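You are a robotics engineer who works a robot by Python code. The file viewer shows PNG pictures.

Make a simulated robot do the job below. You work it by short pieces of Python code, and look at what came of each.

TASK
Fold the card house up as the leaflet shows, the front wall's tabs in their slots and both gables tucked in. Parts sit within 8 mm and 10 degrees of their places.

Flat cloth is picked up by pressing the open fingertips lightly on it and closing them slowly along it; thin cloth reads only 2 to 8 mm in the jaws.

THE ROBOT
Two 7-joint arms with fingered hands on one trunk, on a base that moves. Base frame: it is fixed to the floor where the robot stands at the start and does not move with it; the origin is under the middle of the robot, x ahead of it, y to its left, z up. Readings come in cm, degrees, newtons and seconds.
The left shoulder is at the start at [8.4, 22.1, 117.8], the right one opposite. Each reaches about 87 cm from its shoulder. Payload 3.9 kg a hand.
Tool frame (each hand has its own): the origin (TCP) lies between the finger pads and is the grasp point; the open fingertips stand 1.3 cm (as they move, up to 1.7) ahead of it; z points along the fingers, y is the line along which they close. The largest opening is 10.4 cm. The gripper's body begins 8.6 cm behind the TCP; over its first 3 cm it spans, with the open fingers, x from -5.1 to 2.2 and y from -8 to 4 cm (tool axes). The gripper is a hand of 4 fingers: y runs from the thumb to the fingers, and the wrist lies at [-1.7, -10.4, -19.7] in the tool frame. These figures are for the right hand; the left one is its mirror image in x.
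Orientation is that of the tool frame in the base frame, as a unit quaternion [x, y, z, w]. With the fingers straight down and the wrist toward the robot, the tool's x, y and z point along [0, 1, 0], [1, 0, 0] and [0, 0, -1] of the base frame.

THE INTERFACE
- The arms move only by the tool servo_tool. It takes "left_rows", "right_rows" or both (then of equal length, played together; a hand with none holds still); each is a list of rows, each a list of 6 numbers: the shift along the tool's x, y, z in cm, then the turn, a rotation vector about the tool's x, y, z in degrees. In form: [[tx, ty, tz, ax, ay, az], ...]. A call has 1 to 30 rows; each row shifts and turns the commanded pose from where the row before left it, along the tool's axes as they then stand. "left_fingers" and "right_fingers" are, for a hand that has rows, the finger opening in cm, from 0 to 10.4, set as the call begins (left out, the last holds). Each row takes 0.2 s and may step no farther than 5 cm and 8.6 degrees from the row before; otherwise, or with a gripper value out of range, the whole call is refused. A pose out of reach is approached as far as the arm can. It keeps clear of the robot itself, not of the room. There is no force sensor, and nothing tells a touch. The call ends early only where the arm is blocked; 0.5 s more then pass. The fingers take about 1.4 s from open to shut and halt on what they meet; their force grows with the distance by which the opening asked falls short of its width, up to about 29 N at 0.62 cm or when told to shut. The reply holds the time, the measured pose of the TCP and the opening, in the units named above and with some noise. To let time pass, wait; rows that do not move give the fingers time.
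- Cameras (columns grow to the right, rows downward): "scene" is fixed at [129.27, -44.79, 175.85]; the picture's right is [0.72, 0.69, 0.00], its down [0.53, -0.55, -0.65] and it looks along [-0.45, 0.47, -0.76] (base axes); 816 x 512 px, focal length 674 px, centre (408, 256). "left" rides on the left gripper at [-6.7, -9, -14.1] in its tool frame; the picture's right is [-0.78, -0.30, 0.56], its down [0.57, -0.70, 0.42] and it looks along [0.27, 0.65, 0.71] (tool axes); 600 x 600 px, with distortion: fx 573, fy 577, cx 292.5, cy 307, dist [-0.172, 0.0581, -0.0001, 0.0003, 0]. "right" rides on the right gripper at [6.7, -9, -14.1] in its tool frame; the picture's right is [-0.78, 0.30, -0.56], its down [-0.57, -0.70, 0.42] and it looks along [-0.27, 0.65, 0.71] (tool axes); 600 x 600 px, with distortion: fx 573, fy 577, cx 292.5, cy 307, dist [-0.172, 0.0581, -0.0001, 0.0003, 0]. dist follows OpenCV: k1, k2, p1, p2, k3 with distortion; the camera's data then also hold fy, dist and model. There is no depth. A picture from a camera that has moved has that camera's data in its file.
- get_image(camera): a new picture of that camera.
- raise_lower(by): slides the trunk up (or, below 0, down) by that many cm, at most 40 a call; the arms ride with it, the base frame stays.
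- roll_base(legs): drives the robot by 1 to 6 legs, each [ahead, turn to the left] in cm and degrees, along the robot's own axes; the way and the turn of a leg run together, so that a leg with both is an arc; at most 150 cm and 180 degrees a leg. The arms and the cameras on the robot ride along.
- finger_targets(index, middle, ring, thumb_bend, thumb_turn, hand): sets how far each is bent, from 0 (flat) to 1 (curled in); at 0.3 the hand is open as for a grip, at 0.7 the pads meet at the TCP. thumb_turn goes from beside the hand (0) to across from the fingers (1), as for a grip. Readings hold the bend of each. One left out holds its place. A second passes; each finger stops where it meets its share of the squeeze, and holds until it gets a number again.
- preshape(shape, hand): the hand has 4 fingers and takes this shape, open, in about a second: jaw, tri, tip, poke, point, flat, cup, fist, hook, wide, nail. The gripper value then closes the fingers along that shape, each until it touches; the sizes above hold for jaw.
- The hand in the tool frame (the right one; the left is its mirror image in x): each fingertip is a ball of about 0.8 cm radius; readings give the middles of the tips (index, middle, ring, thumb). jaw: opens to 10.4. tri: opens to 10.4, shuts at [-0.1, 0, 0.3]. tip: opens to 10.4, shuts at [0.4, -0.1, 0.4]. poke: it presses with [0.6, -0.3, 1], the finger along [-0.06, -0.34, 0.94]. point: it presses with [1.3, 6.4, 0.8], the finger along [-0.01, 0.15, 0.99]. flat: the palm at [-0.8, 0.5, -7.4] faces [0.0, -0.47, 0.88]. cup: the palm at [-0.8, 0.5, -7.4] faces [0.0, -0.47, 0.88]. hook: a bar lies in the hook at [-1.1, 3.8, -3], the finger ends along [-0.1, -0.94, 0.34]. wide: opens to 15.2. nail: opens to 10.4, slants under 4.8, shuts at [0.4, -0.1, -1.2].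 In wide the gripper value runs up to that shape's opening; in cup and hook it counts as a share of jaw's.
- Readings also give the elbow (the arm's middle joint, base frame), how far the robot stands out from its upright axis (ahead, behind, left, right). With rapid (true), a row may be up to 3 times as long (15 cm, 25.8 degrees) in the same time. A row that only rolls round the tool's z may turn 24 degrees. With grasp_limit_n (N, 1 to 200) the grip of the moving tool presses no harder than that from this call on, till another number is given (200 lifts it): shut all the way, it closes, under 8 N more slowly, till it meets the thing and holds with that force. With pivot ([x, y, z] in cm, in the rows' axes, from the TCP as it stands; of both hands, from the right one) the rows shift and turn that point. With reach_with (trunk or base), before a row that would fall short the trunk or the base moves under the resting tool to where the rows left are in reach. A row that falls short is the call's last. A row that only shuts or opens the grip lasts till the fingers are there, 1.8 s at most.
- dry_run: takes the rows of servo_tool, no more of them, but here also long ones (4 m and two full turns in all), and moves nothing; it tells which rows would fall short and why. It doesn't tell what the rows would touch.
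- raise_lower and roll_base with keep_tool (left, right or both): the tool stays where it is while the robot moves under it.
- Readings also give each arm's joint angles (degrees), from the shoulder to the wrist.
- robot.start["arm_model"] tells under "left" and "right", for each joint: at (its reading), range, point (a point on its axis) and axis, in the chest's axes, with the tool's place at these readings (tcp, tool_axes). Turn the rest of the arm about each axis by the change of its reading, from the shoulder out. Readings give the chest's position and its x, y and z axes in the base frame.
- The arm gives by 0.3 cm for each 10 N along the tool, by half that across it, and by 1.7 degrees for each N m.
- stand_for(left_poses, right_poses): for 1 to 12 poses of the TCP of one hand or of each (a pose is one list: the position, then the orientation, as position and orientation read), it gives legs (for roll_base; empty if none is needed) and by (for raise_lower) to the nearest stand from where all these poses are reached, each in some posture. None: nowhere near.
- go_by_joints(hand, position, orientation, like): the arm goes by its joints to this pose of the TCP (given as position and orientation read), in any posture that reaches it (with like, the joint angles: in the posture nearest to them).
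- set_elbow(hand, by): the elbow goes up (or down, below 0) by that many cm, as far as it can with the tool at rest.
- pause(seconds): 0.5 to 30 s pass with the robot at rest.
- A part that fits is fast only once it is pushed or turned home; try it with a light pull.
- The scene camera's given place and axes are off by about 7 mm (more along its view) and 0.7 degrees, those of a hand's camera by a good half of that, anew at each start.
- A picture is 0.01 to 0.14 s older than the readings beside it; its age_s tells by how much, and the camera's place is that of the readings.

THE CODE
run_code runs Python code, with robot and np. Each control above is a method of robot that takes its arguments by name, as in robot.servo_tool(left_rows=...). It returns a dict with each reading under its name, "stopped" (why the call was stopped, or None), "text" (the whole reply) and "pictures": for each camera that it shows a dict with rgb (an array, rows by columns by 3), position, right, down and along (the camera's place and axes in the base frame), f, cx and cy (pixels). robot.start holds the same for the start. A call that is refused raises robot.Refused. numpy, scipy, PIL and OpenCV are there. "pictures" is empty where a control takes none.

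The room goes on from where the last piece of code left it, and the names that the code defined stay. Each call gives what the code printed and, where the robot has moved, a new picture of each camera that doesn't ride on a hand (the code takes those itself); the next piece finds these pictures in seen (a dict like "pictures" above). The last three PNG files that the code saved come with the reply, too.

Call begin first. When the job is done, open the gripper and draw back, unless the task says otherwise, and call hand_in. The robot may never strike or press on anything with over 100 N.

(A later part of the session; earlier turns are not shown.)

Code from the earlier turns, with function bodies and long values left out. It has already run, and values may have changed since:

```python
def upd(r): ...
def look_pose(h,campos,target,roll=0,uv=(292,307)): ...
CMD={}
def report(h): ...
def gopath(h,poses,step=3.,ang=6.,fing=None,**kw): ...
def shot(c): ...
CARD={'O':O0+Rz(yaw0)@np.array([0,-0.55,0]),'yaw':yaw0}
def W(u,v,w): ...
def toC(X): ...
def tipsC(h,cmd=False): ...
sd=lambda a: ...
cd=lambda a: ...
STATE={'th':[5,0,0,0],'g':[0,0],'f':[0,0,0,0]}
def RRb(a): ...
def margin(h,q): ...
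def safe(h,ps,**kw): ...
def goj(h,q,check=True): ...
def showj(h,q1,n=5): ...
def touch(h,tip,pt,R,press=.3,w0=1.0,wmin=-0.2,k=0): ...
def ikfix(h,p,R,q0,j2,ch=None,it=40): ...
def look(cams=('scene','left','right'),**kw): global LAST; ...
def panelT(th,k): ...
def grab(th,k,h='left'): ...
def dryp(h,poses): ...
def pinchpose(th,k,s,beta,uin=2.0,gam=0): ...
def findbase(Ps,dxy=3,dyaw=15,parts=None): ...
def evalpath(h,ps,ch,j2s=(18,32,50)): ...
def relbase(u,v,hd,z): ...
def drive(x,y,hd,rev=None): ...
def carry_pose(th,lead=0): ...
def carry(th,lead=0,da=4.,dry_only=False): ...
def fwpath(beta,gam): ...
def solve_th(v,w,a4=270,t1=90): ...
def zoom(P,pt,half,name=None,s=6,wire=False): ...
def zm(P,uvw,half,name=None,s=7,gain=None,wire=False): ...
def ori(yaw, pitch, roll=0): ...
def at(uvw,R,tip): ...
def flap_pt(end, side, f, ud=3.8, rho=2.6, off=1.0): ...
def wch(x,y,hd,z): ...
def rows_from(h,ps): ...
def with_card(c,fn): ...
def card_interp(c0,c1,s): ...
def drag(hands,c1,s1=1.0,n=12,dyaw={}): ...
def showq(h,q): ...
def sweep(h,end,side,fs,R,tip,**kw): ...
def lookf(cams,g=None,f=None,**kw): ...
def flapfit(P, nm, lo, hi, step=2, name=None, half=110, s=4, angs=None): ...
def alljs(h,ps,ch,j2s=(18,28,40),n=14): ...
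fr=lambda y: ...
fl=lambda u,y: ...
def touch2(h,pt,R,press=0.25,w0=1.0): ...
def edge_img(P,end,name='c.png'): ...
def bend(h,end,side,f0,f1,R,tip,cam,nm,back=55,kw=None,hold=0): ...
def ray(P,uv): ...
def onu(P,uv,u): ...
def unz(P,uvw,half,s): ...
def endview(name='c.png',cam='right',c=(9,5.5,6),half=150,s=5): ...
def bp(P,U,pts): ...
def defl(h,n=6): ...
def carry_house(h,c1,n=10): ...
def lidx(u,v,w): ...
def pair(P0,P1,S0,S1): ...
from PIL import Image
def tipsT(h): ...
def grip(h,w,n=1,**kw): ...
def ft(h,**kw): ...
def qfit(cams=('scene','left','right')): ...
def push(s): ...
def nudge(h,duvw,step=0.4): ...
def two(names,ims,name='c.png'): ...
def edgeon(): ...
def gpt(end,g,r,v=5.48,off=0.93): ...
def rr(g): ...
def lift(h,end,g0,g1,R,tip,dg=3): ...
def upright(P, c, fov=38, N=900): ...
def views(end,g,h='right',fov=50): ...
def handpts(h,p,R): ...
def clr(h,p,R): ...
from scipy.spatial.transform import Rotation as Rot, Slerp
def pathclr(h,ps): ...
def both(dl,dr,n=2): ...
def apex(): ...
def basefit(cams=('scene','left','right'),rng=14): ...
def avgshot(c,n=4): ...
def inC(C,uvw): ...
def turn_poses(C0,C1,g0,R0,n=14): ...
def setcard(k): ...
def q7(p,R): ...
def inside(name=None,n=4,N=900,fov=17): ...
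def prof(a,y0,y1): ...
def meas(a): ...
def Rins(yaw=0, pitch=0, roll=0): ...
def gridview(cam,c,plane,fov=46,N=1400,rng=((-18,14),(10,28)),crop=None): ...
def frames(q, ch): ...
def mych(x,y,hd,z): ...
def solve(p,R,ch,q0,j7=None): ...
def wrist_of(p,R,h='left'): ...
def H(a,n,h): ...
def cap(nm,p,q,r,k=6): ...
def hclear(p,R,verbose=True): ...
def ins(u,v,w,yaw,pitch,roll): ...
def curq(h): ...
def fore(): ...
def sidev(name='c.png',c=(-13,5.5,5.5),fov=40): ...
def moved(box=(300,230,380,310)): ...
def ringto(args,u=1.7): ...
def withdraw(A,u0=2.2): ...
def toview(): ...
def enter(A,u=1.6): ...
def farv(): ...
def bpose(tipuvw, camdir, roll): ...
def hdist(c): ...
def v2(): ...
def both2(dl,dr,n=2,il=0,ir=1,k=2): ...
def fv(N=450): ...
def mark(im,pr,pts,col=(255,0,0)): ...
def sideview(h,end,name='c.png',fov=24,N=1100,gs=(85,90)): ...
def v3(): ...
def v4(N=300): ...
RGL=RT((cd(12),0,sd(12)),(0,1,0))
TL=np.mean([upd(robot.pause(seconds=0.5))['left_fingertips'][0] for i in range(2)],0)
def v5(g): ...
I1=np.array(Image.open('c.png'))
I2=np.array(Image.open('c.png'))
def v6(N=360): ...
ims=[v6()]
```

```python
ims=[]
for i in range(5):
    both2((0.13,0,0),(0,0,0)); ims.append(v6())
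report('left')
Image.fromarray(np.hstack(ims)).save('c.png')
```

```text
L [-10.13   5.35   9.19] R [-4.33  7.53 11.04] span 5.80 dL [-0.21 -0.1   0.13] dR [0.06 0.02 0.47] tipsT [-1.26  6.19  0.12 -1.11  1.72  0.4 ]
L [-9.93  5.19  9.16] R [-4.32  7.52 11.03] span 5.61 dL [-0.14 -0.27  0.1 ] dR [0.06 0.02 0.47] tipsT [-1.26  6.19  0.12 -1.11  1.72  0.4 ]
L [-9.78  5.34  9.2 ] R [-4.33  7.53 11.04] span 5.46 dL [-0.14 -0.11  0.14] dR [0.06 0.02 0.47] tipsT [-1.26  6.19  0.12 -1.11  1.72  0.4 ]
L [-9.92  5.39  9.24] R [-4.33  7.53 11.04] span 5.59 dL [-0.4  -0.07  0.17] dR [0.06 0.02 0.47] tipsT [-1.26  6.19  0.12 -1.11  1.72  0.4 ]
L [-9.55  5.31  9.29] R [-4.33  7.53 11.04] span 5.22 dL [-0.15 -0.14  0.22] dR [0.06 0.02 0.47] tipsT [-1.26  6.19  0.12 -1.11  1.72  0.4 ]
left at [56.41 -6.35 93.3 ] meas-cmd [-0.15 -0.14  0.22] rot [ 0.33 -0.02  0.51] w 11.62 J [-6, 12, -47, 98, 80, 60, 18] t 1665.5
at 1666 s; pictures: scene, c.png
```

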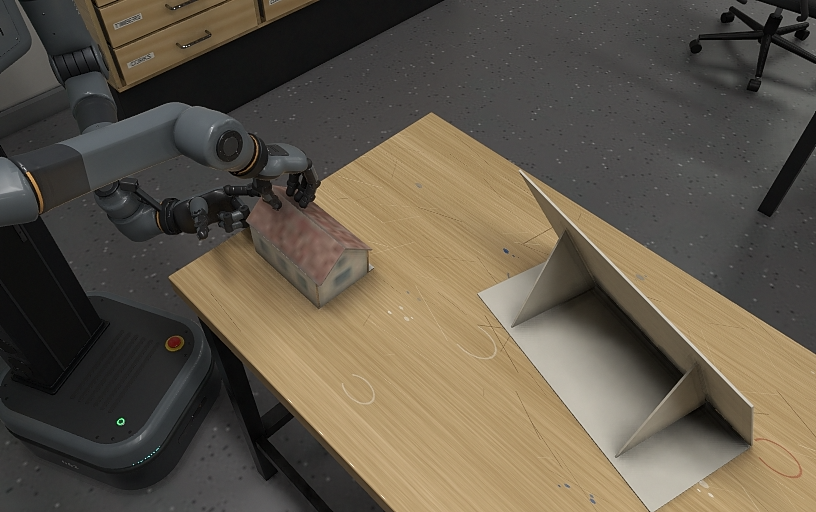

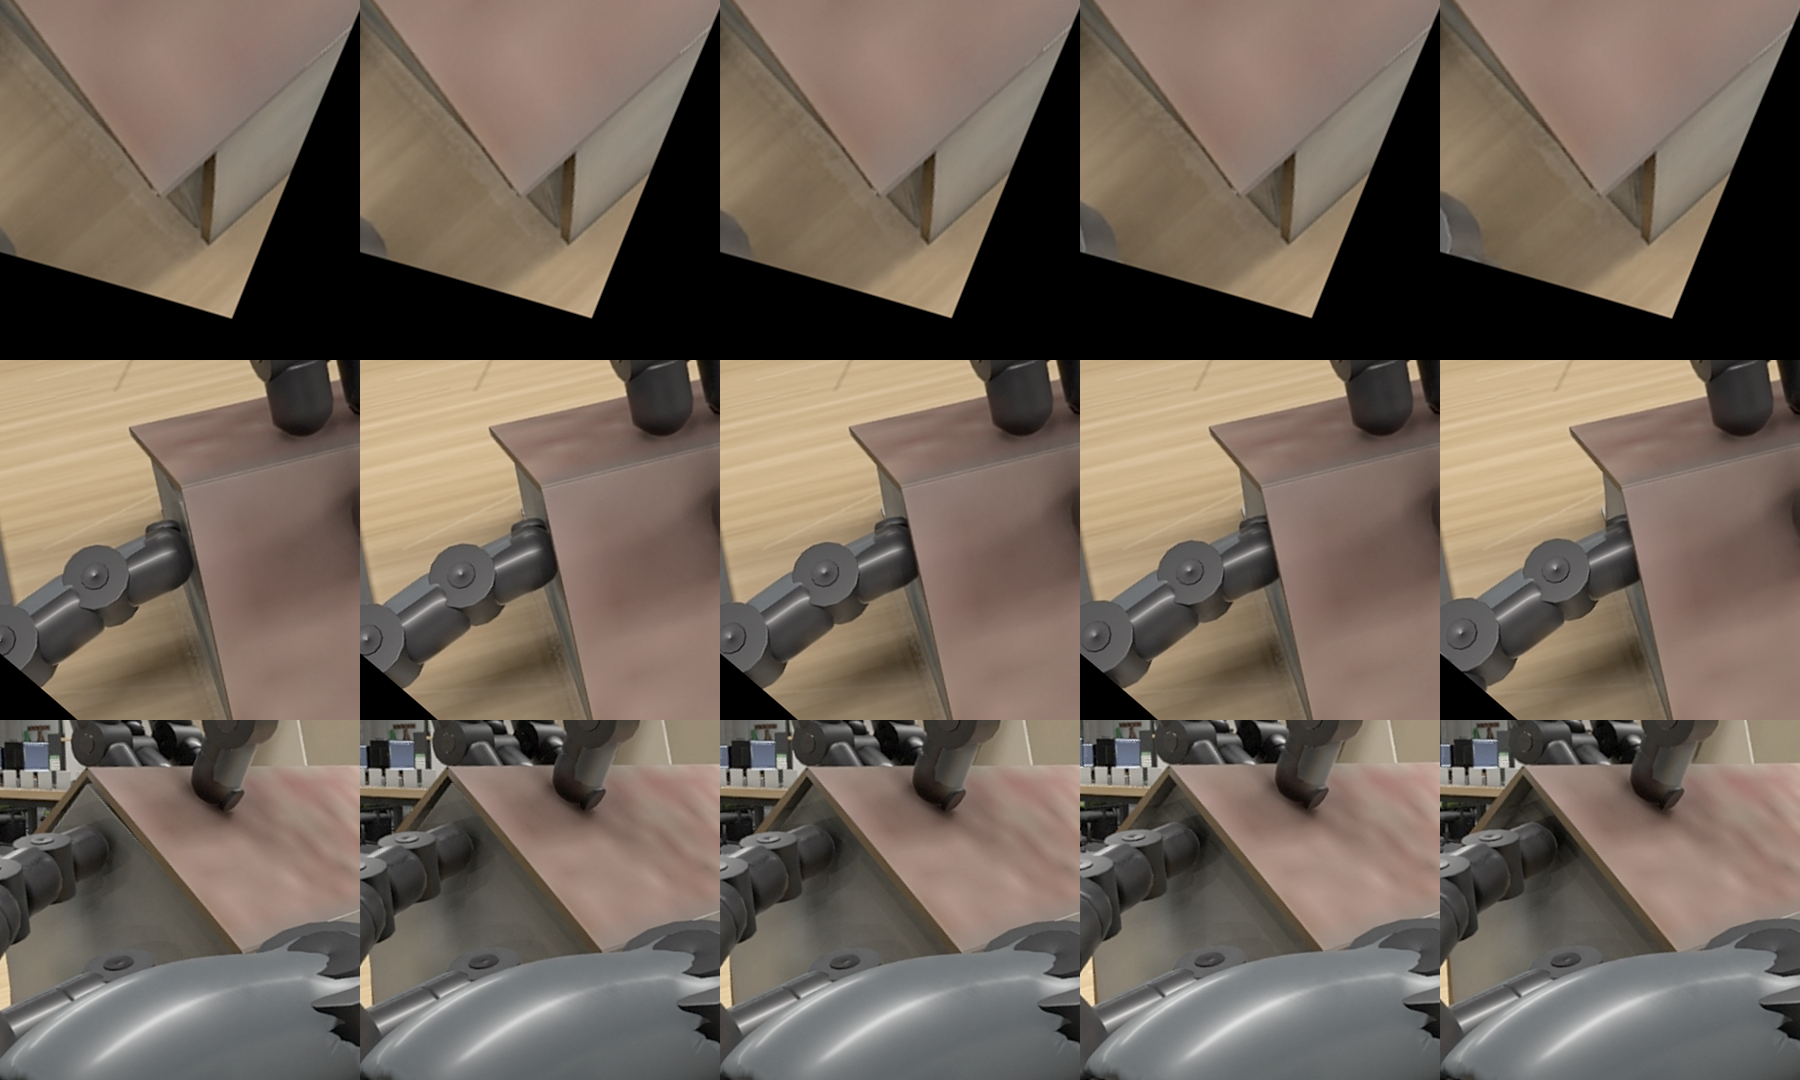

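```python
def corner(N=800):
    Rr=avgshot('right',4)
    a,pr=upright(Rr,(-8.8,0.3,4),11,N); a=np.clip(255*(a/255.*1.2)**0.7,0,255).astype(np.uint8)
    return a
I1=corner()
both2((0.15,0,0),(0,0,0))
upd(robot.pause(seconds=20))
both2((0,0,0),(0,0,0))
I2=corner()
Image.fromarray(np.hstack([I1,I2])).save('c.png')
```

```text
L [-9.58  5.37  9.26] R [-4.32  7.53 11.04] span 5.27 dL [-0.33 -0.07  0.17] dR [0.07 0.03 0.47] tipsT [-1.26  6.19  0.12 -1.11  1.72  0.4 ]
L [-9.41  5.43  9.03] R [-4.31  7.54 11.04] span 5.10 dL [-0.17 -0.02 -0.04] dR [0.08 0.04 0.47] tipsT [-1.26  6.19  0.12 -1.11  1.72  0.4 ]
at 1689 s; pictures: scene, c.png
```

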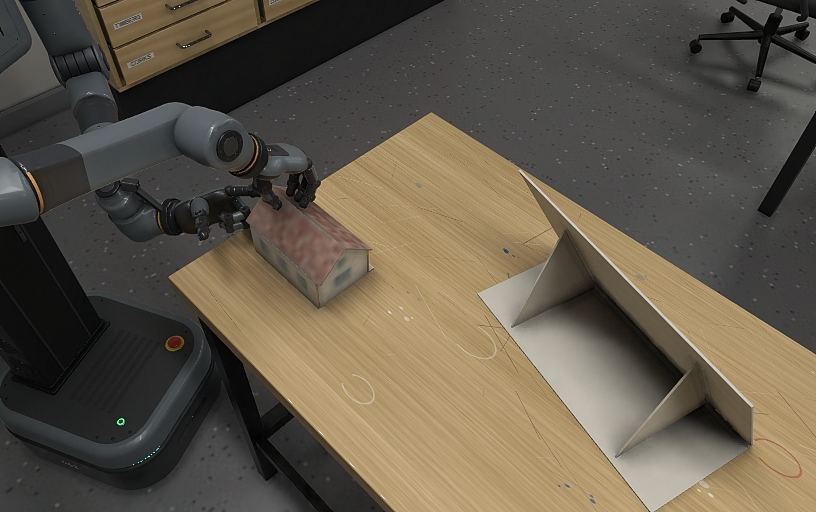

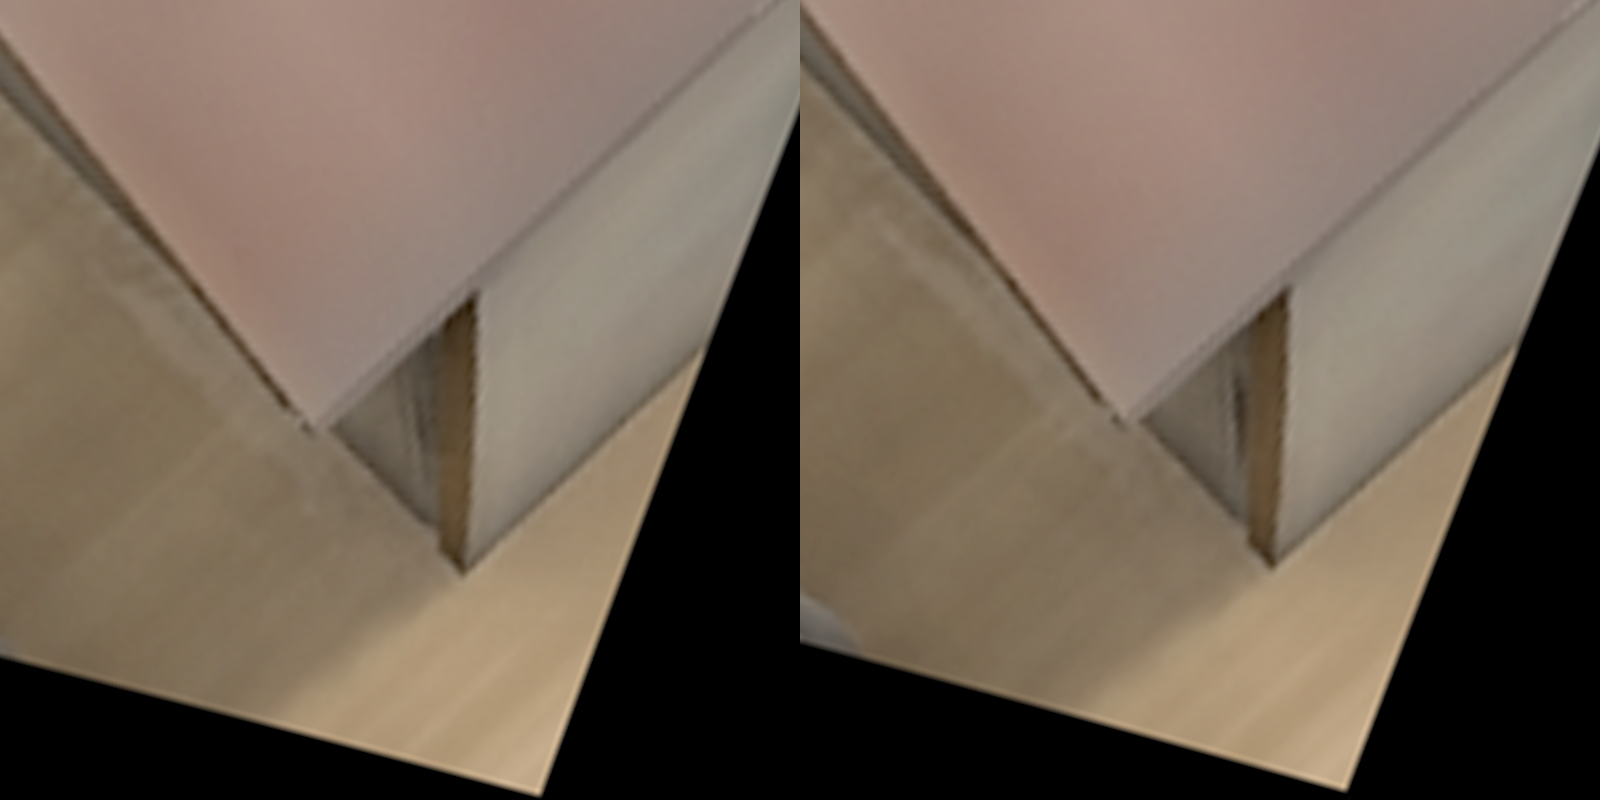

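```python
gopath('left',[(CMD['left'][0]+W(-1.2,0,0)-W(0,0,0),RGL)],step=0.3)
gopath('left',[at((-16,5.5,10),RGL,TL)],step=1.5)
upd(robot.pause(seconds=1))
I3=corner()
r=robot.preshape(shape='point',hand='left'); upd(r)
cands=[]
for cam in [(-12,-22,12),(-11,-24,10),(-14,-22,9),(-11,28,16),(-13,30,14),(-11,32,12)]:
  for roll in range(-90,120,30):
    for uv in [(450,380),(430,220),(470,300)]:
        side=0 if cam[1]<0 else 11
        p,R=look_pose('left',W(*cam),W(-8.6,side,4),roll,uv)
        c=clr('left',p,R)
        if c<3.0: continue
        ang=np.degrees(Rot.from_matrix(R@CMD['left'][1].T).magnitude())
        cands.append((ang,cam,roll,uv,c,p,R))
cands.sort(key=lambda t:t[0])
for ang,cam,roll,uv,c,p,R in cands[:10]:
    ps=[(p+np.array([-5,0,3.]),R),(p,R)]
    print(round(ang),cam,roll,uv,round(c,1),round(pathclr('left',ps),1),np.round(toC(p),1),dryp('left',ps)[:110].replace('\n',' '))
Image.fromarray(np.hstack([I2,I3])).save('c.png')
```

```text
left at [55.43 -6.24 93.09] meas-cmd [-0.08 -0.07  0.01] rot [ 0.2  -0.02  0.18] w 11.61 J [-8, 13, -48, 100, 79, 60, 18] t 1690.1
left at [50.   -6.14 93.93] meas-cmd [-0.01 -0.12 -0.  ] rot [0.2  0.07 0.18] w 11.58 J [-15, 19, -50, 109, 78, 61, 18] t 1691.3
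58 (-14, -22, 9) -30 (450, 380) 3.7 3.7 [-13.5  -5.5   1.8] left hand would fall short: row 12, 13, 14, 15, 16 (row 12: the arm would meet the robot's body; short by 0.7 
61 (-12, -22, 12) -30 (470, 300) 3.2 3.2 [-12.6  -7.9   0.8] left hand would fall short: row 8, 9, 10, 11, 12, 13, 14, 15, 16 (row 8: the arm would meet the robot's body; 
62 (-12, -22, 12) -30 (450, 380) 4.2 4.2 [-13.1  -6.5   2.8] left hand would fall short: row 8, 13, 14, 15, 16 (row 8: the arm would meet the robot's body; short by 0.9 cm
65 (-11, -24, 10) -30 (450, 380) 3.2 3.2 [-12.9  -7.8   2.4] left hand would fall short: row 7, 8, 13, 14, 15, 16 (row 7: the arm would meet the robot's body; short by 0.6
72 (-14, -22, 9) 0 (430, 220) 3.5 3.5 [-14.5  -6.7  -0.4] every row is in reach left fingertips at the last pose, as now bent (base frame): [[50.6, -6.7, 88.5], [47.2, 
74 (-12, -22, 12) 0 (430, 220) 4.0 4.0 [-14.   -8.1   0.8] every row is in reach left fingertips at the last pose, as now bent (base frame): [[50.6, -7.7, 89.0], [48.0, 
76 (-14, -22, 9) 0 (470, 300) 5.4 5.4 [-15.4  -5.6   1.8] every row is in reach left fingertips at the last pose, as now bent (base frame): [[49.4, -6.1, 91.5], [46.5, 
76 (-11, -24, 10) 0 (430, 220) 4.0 4.0 [-13.6  -9.1   0.2] left hand would fall short: row 9, 10, 11, 12, 13, 14, 15, 16 (row 9: the arm would meet the robot's body; sho
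76 (-14, -22, 9) 0 (450, 380) 5.8 5.8 [-14.7  -4.7   4. ] every row is in reach left fingertips at the last pose, as now bent (base frame): [[50.2, -5.9, 94.2], [47.1, 
78 (-12, -22, 12) 0 (450, 380) 5.7 5.7 [-14.3  -5.6   4.9] every row is in reach left fingertips at the last pose, as now bent (base frame): [[50.3, -6.3, 94.6], [47.9,
at 1693 s; pictures: scene, c.png
```

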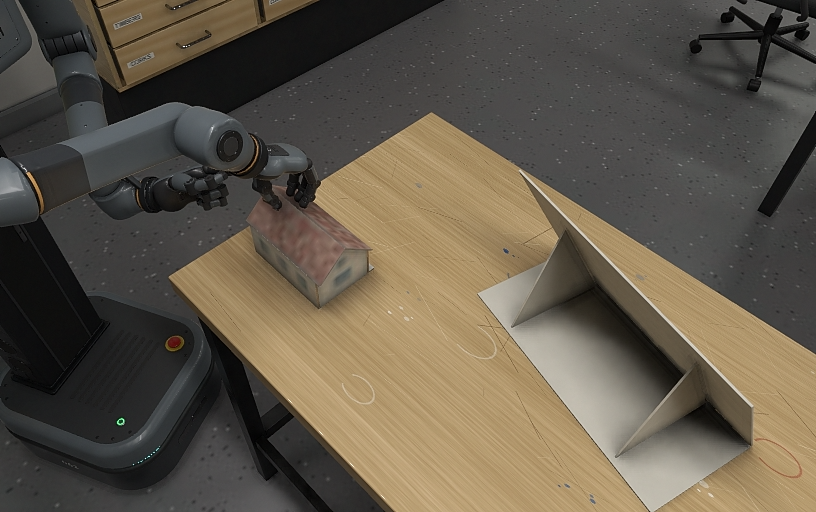

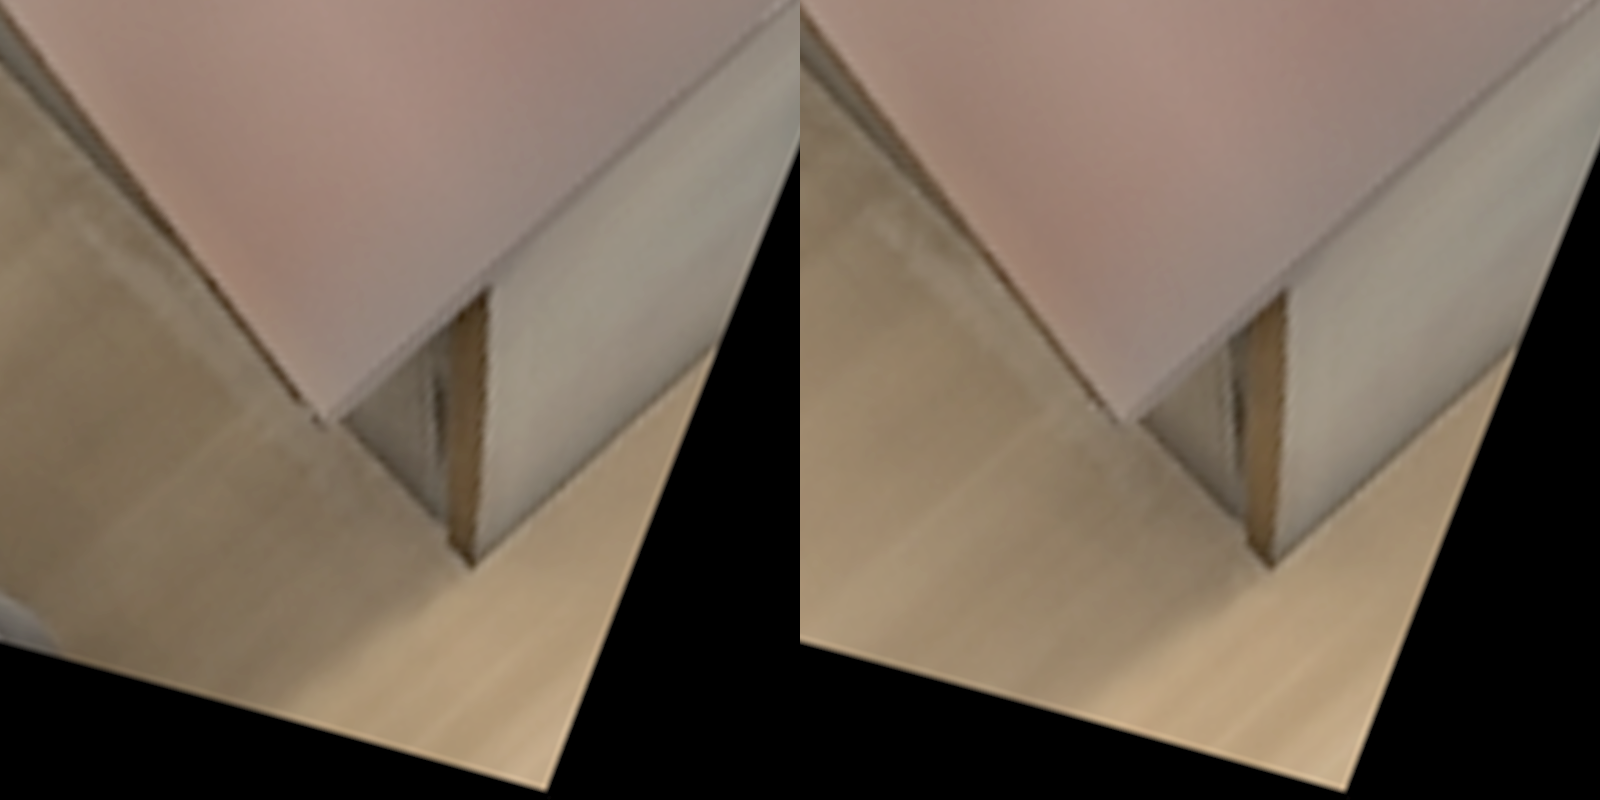

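```python
pLV=look_pose('left',W(-14,-22,9),W(-8.6,0,4),0,(470,300))
safe('left',[(pLV[0]+np.array([-5,0,3.]),pLV[1]),pLV],step=2)
upd(robot.pause(seconds=0.5))
a,pr,P=sideview('left','N',name='c.png',fov=32)
for nm,p in [('wall end bottom',(-8.65,0,0)),('wall end top',(-8.65,0,6.9)),('eave',(-9.7,0,6.95)),('apex',(-9.7,5.5,11.6))]: print(nm,np.round(pr(p)))
for g in (86,88,90,92): print(g,np.round(pr((-8.65-6.6*cd(g),0.25,6.6*sd(g)-0.1))),np.round(pr((-8.65,0.25,0.))))
```

```text
left at [ 50.01 -10.99  87.1 ] meas-cmd [-0.16 -0.18  0.04] rot [ 0.27 -0.11 -0.04] w 9.6 J [4, -4, -57, 88, 99, 112, -56] t 1696.9
wall end bottom [ 572. 1007.]
wall end top [573. 451.]
eave [485. 449.]
apex [414.  86.]
86 [530. 485.] [ 567. 1000.]
88 [549. 483.] [ 567. 1000.]
90 [568. 482.] [ 567. 1000.]
92 [587. 482.] [ 567. 1000.]
at 1697 s; pictures: scene, c.png
```

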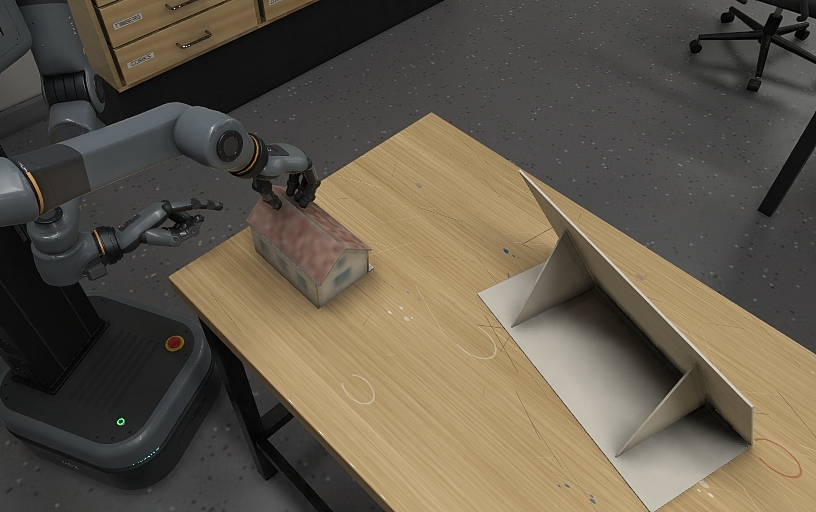

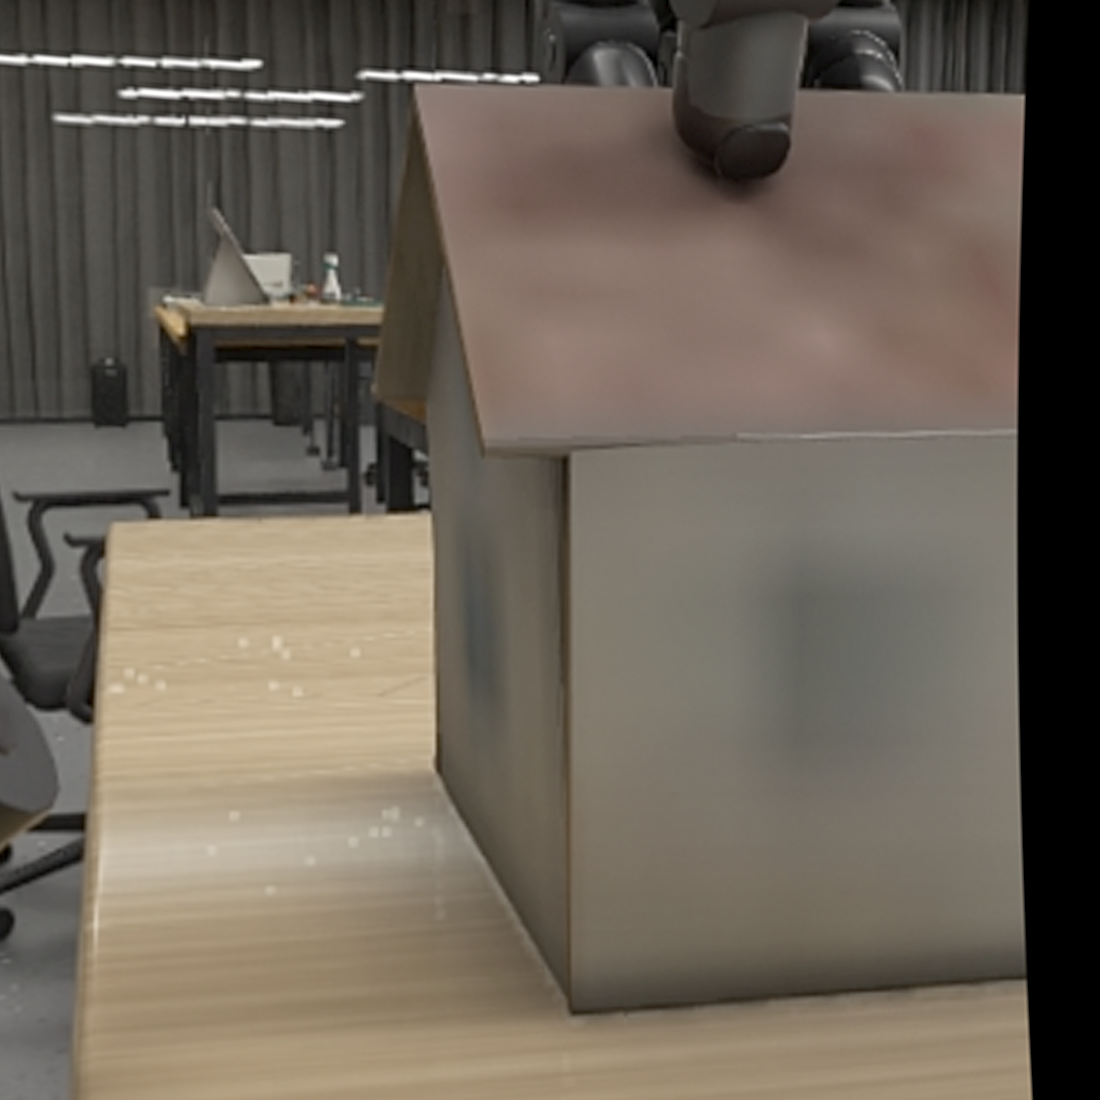

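```python
STATE['g'][0]=89.5
safe('left',[(pLV[0]+np.array([-5,0,3.]),pLV[1]),at((-20,8,12),RGL,TL)],step=2)
nudge('right',(0,0,0.33),step=0.11)
S0=avgshot('scene',2)['rgb'].astype(float)
p,R=CMD['right']
gopath('right',[(p+np.array([1.5,0.08,0]),R)],step=0.25)
moved((290,235,380,312))
a,_=upright(shot('scene'),(2,5.5,5),17,800)
b,_=upright(shot('left'),(-6,3,5),50,800)
Image.fromarray(np.hstack([a,b])).save('c.png')
```

```text
left at [45.94 -3.45 95.98] meas-cmd [-0.17 -0.07  0.05] rot [ 0.1   0.14 -0.33] w 9.6 J [-9, 37, -58, 120, 89, 74, 17] t 1701.1
right at [60.61  0.24 96.74] meas-cmd [0.11 0.08 0.16] rot [ 0.11 -0.23 -0.07] w 2.06 J [74, 36, -82, 93, 72, -40, 12] t 1702.1
right at [62.01  0.24 96.74] meas-cmd [0.01 0.   0.16] rot [-0.   0.  -0.3] w 2.12 J [74, 35, -81, 90, 75, -40, 9] t 1704.0
scene shift px [2.83 3.06]
at 1704 s; pictures: scene, c.png
```

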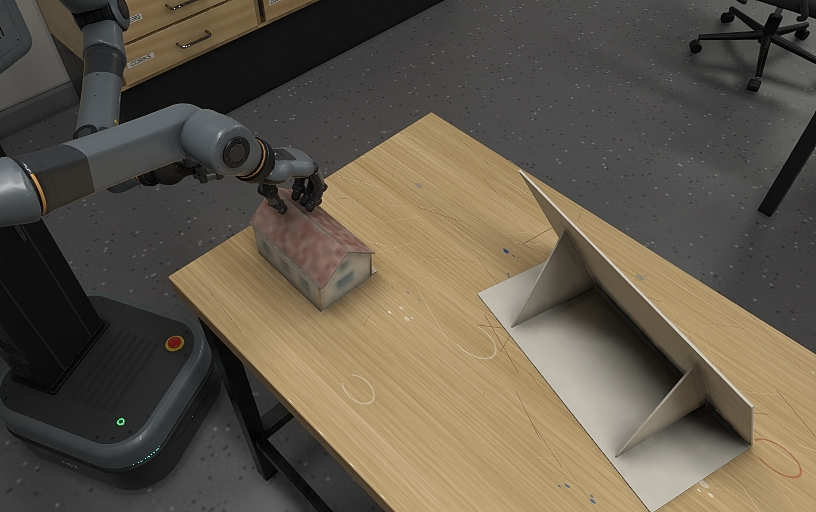

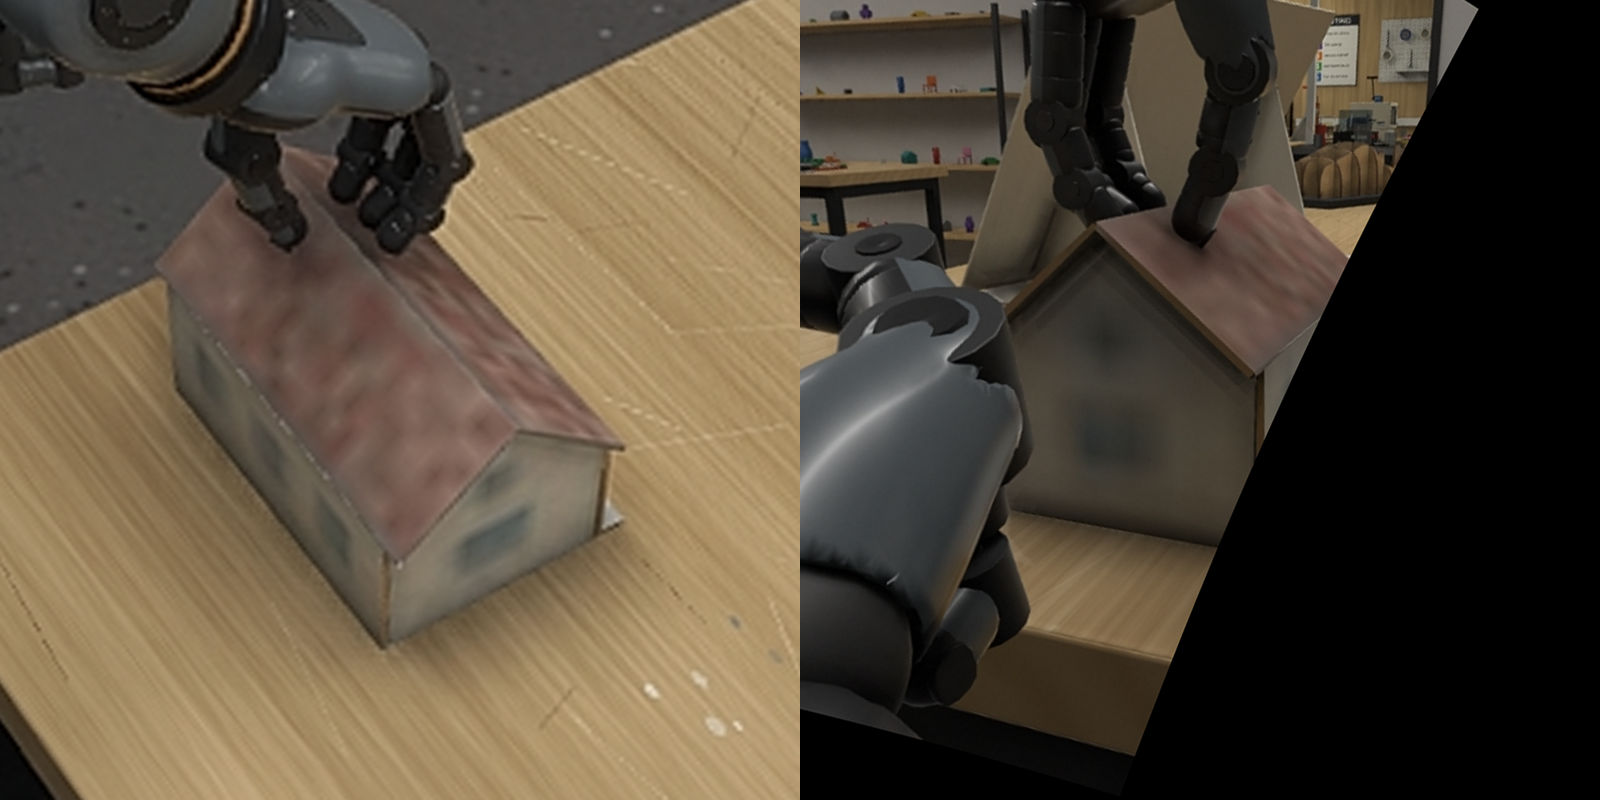

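```python
p,R=CMD['right']
gopath('right',[(p+np.array([3.3,0.15,0]),R)],step=0.25)
nudge('right',(0,0,1.0),step=0.25)
nudge('right',(0,0,9),step=2)
CARD['O']=CARD['O']+np.array([4.3,0.2,0])
basefit(('scene',),rng=2); print(CARD)
a,_=upright(avgshot('scene',3),(0,5.5,5),15,900); Image.fromarray(a).save('c.png')
```

```text
right at [65.37  0.41 96.79] meas-cmd [0.07 0.02 0.21] rot [-0.   0.  -0.3] w 1.94 J [75, 34, -80, 83, 82, -41, 0] t 1707.3
right at [65.37  0.33 97.6 ] meas-cmd [ 0.07 -0.06  0.02] rot [-0.   0.  -0.3] w 2.19 J [76, 34, -80, 84, 83, -42, 1] t 1708.6
right at [ 65.32   0.41 106.51] meas-cmd [ 0.02  0.02 -0.07] rot [-0.11  0.   -0.3 ] w 2.19 J [82, 38, -75, 88, 88, -49, 2] t 1710.0
FIT O [68.84 -5.7  85.3 ] yaw -4.0 th [90.2 47.4 82.1 48.3] cum [ 90.2 137.6 219.7 268. ] g [90. 90.] f [93. 94. 92. 92.] tip [11.12  0.32] score 38
th fit [90.2 47.4 82.1 48.3]
{'O': array([68.84, -5.7 , 85.3 ]), 'yaw': np.float64(-4.0130928741692475)}
at 1710 s; pictures: scene, a.png, c.png
```

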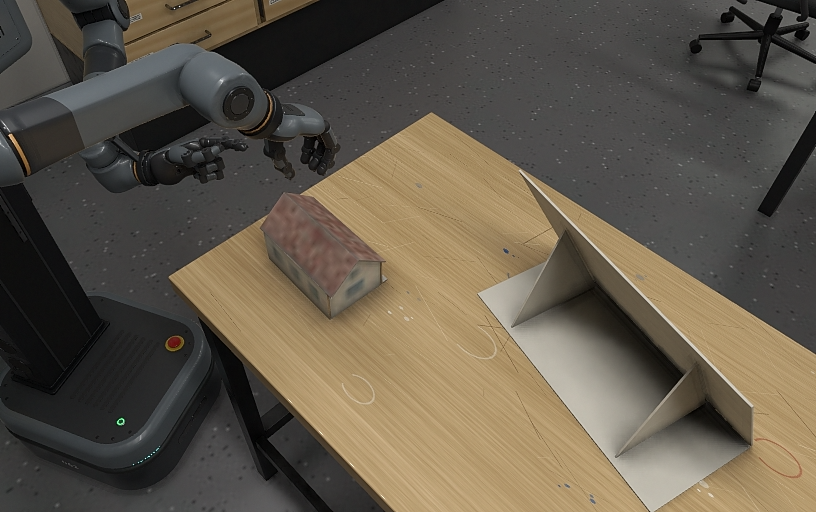

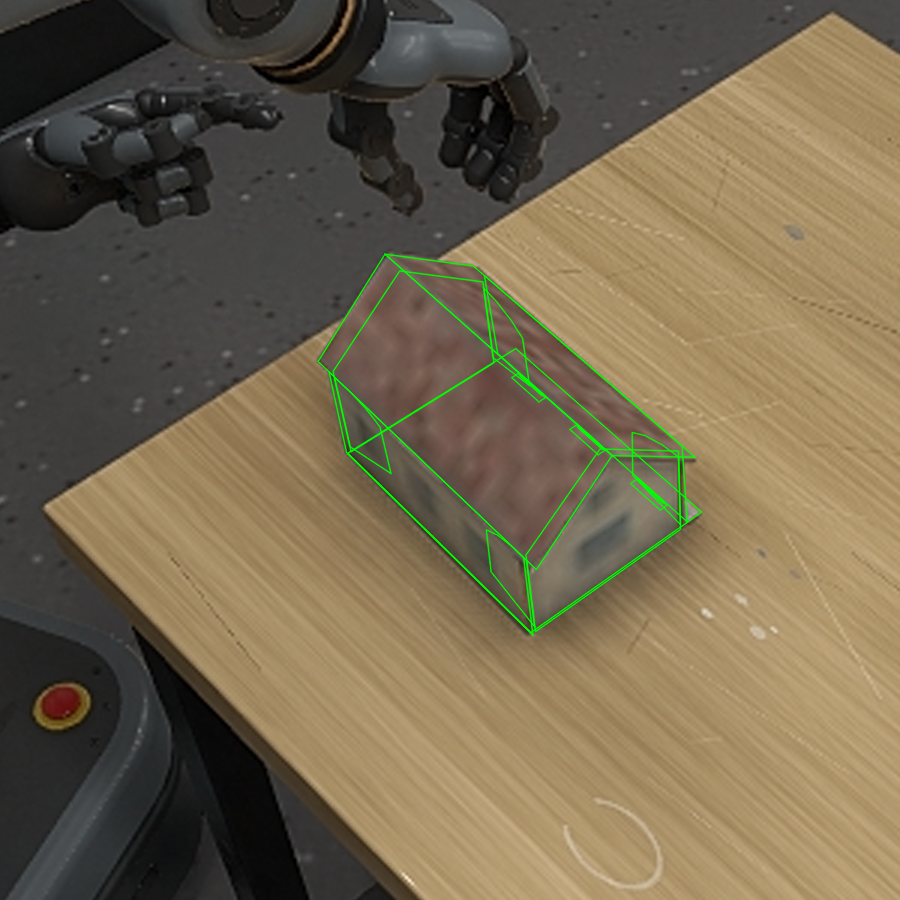

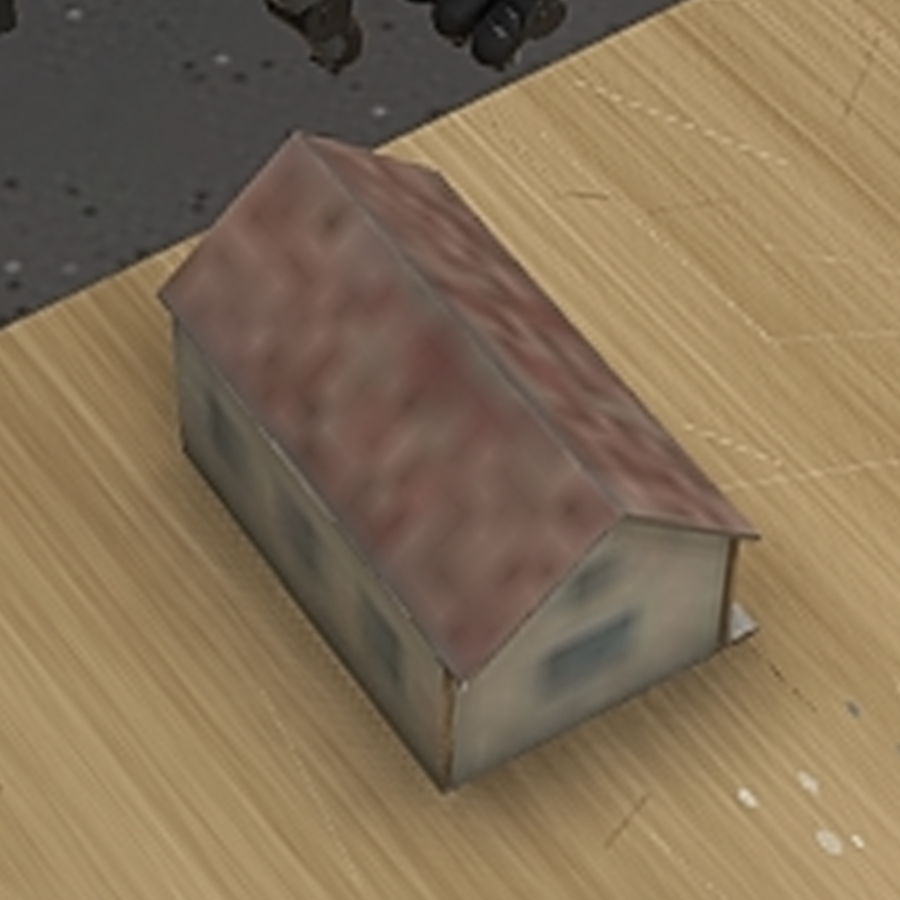

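```python
safe('right',[(np.array([60,-24,114.]),CMD['right'][1])])
cands=[]
for cam in [(-14,30,16),(-8,33,18),(-18,26,14),(-20,28,18),(-4,34,20)]:
  for roll in range(-120,150,30):
    for uv in [(430,380),(400,200),(440,300),(300,450)]:
        p,R=look_pose('left',W(*cam),W(0,11,2),roll,uv)
        c=clr('left',p,R)
        if c<4.0: continue
        ang=np.degrees(Rot.from_matrix(R@CMD['left'][1].T).magnitude())
        cands.append((ang,cam,roll,uv,c,p,R))
cands.sort(key=lambda t:t[0])
good=[]
for ang,cam,roll,uv,c,p,R in cands[:14]:
    ps=[(np.array([46,10,108.]),R),(p+np.array([0,0,8.]),R),(p,R)]
    t=dryp('left',ps)
    print(round(ang),cam,roll,uv,round(c,1),round(pathclr('left',ps),1),np.round(toC(p),1),t[:110].replace('\n',' '))
    if t.startswith('every'): good.append(ps)
```

```text
right at [ 60.08 -24.   113.88] meas-cmd [ 0.08  0.   -0.12] rot [-0.   0.  -0.3] w 2.16 J [73, 91, -63, 134, 106, -49, -6] t 1712.4
74 (-20, 28, 18) -60 (300, 450) 4.8 4.8 [-7.6 18.7  8.8] every row is in reach left fingertips at the last pose, as now bent (base frame): [[68.5, 15.1, 94.8], [60.1, 
89 (-20, 28, 18) -30 (430, 380) 6.0 6.0 [-8.  21.7  6.1] every row is in reach left fingertips at the last pose, as now bent (base frame): [[68.4, 16.3, 93.5], [60.8, 
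89 (-20, 28, 18) -30 (300, 450) 6.1 6.1 [-7.6 18.4  9.1] every row is in reach left fingertips at the last pose, as now bent (base frame): [[68.2, 12.6, 97.2], [61.5, 
95 (-20, 28, 18) -30 (440, 300) 4.2 4.2 [-9.8 21.9  4.5] every row is in reach left fingertips at the last pose, as now bent (base frame): [[66.8, 16.3, 91.1], [59.5, 
100 (-14, 30, 16) -30 (430, 380) 4.1 4.1 [-3.7 21.   4.3] left hand would fall short: row 15, 16, 17, 18, 19, 20, 21, 22, 23, 24 (row 15: the arm is stretched; short by
101 (-14, 30, 16) -30 (300, 450) 4.1 4.1 [-4.1 17.7  7.3] left hand would fall short: row 15, 16, 17, 18, 19, 20, 21, 22, 23, 24 (row 15: the arm is stretched; short by
103 (-8, 33, 18) -60 (300, 450) 4.3 4.3 [-2.1 19.3  8. ] left hand would fall short: row 14, 15, 16, 17, 18, 19, 20, 21, 22, 23, 24 (row 14: the arm is stretched; shor
104 (-18, 26, 14) 0 (430, 380) 5.4 5.4 [-3.8 19.7  4.9] left hand would fall short: row 21, 22, 23, 24 (row 21: joint 3 at its end (1 is at the shoulder); short by 1.
107 (-20, 28, 18) 0 (430, 380) 7.5 7.5 [-6.4 22.   7.8] every row is in reach left fingertips at the last pose, as now bent (base frame): [[68.7, 14.1, 96.5], [62.9, 
107 (-18, 26, 14) 0 (440, 300) 5.5 5.5 [-4.8 20.8  2.9] left hand would fall short: row 22, 23, 24 (row 22: joint 3 at its end (1 is at the shoulder); short by 1.1 cm
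111 (-20, 28, 18) 0 (440, 300) 8.5 8.5 [-7.5 23.2  6. ] every row is in reach left fingertips at the last pose, as now bent (base frame): [[68.1, 15.3, 93.9], [62.2, 
113 (-4, 34, 20) -60 (300, 450) 5.5 5.5 [-0.7 20.   9.1] left hand would fall short: row 12, 13, 14, 15, 16, 17, 18, 19, 20, 21, 22, 23, 24 (row 12: the arm is stretch
116 (-14, 30, 16) 0 (430, 380) 5.4 5.4 [-2.1 20.9  6. ] left hand would fall short: row 15, 16, 17, 18, 19, 20, 21, 22, 23, 24 (row 15: the arm is stretched; short by
116 (-8, 33, 18) -30 (430, 380) 5.4 5.4 [-0.9 22.2  5.5] left hand would fall short: row 13, 14, 15, 16, 17, 18, 19, 20, 21, 22, 23, 24 (row 13: the arm is stretched;
at 1712 s; pictures: scene
```

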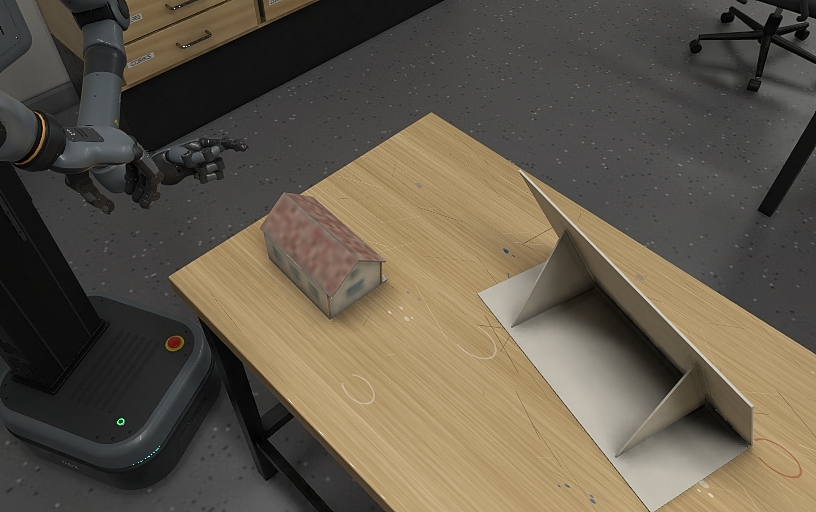

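```python
safe('left',good[1],step=2.5)
upd(robot.pause(seconds=0.5))
P=avgshot('left',4)
a,_=upright(P,(-2,11,4),40,1000); a=np.clip(255*(a/255.*1.15)**0.7,0,255).astype(np.uint8)
b,_=upright(P,(-1.5,11,0.5),24,1000); b=np.clip(255*(b/255.*1.2)**0.6,0,255).astype(np.uint8)
Image.fromarray(np.hstack([a,b])[:, :1990]).save('c.png')
```

```text
left at [62.26 16.39 91.47] meas-cmd [-0.13 -0.13  0.04] rot [0.28 0.12 0.29] w 9.6 J [48, 41, -80, 27, 3, 64, 121] t 1718.9
at 1719 s; pictures: scene, c.png
```

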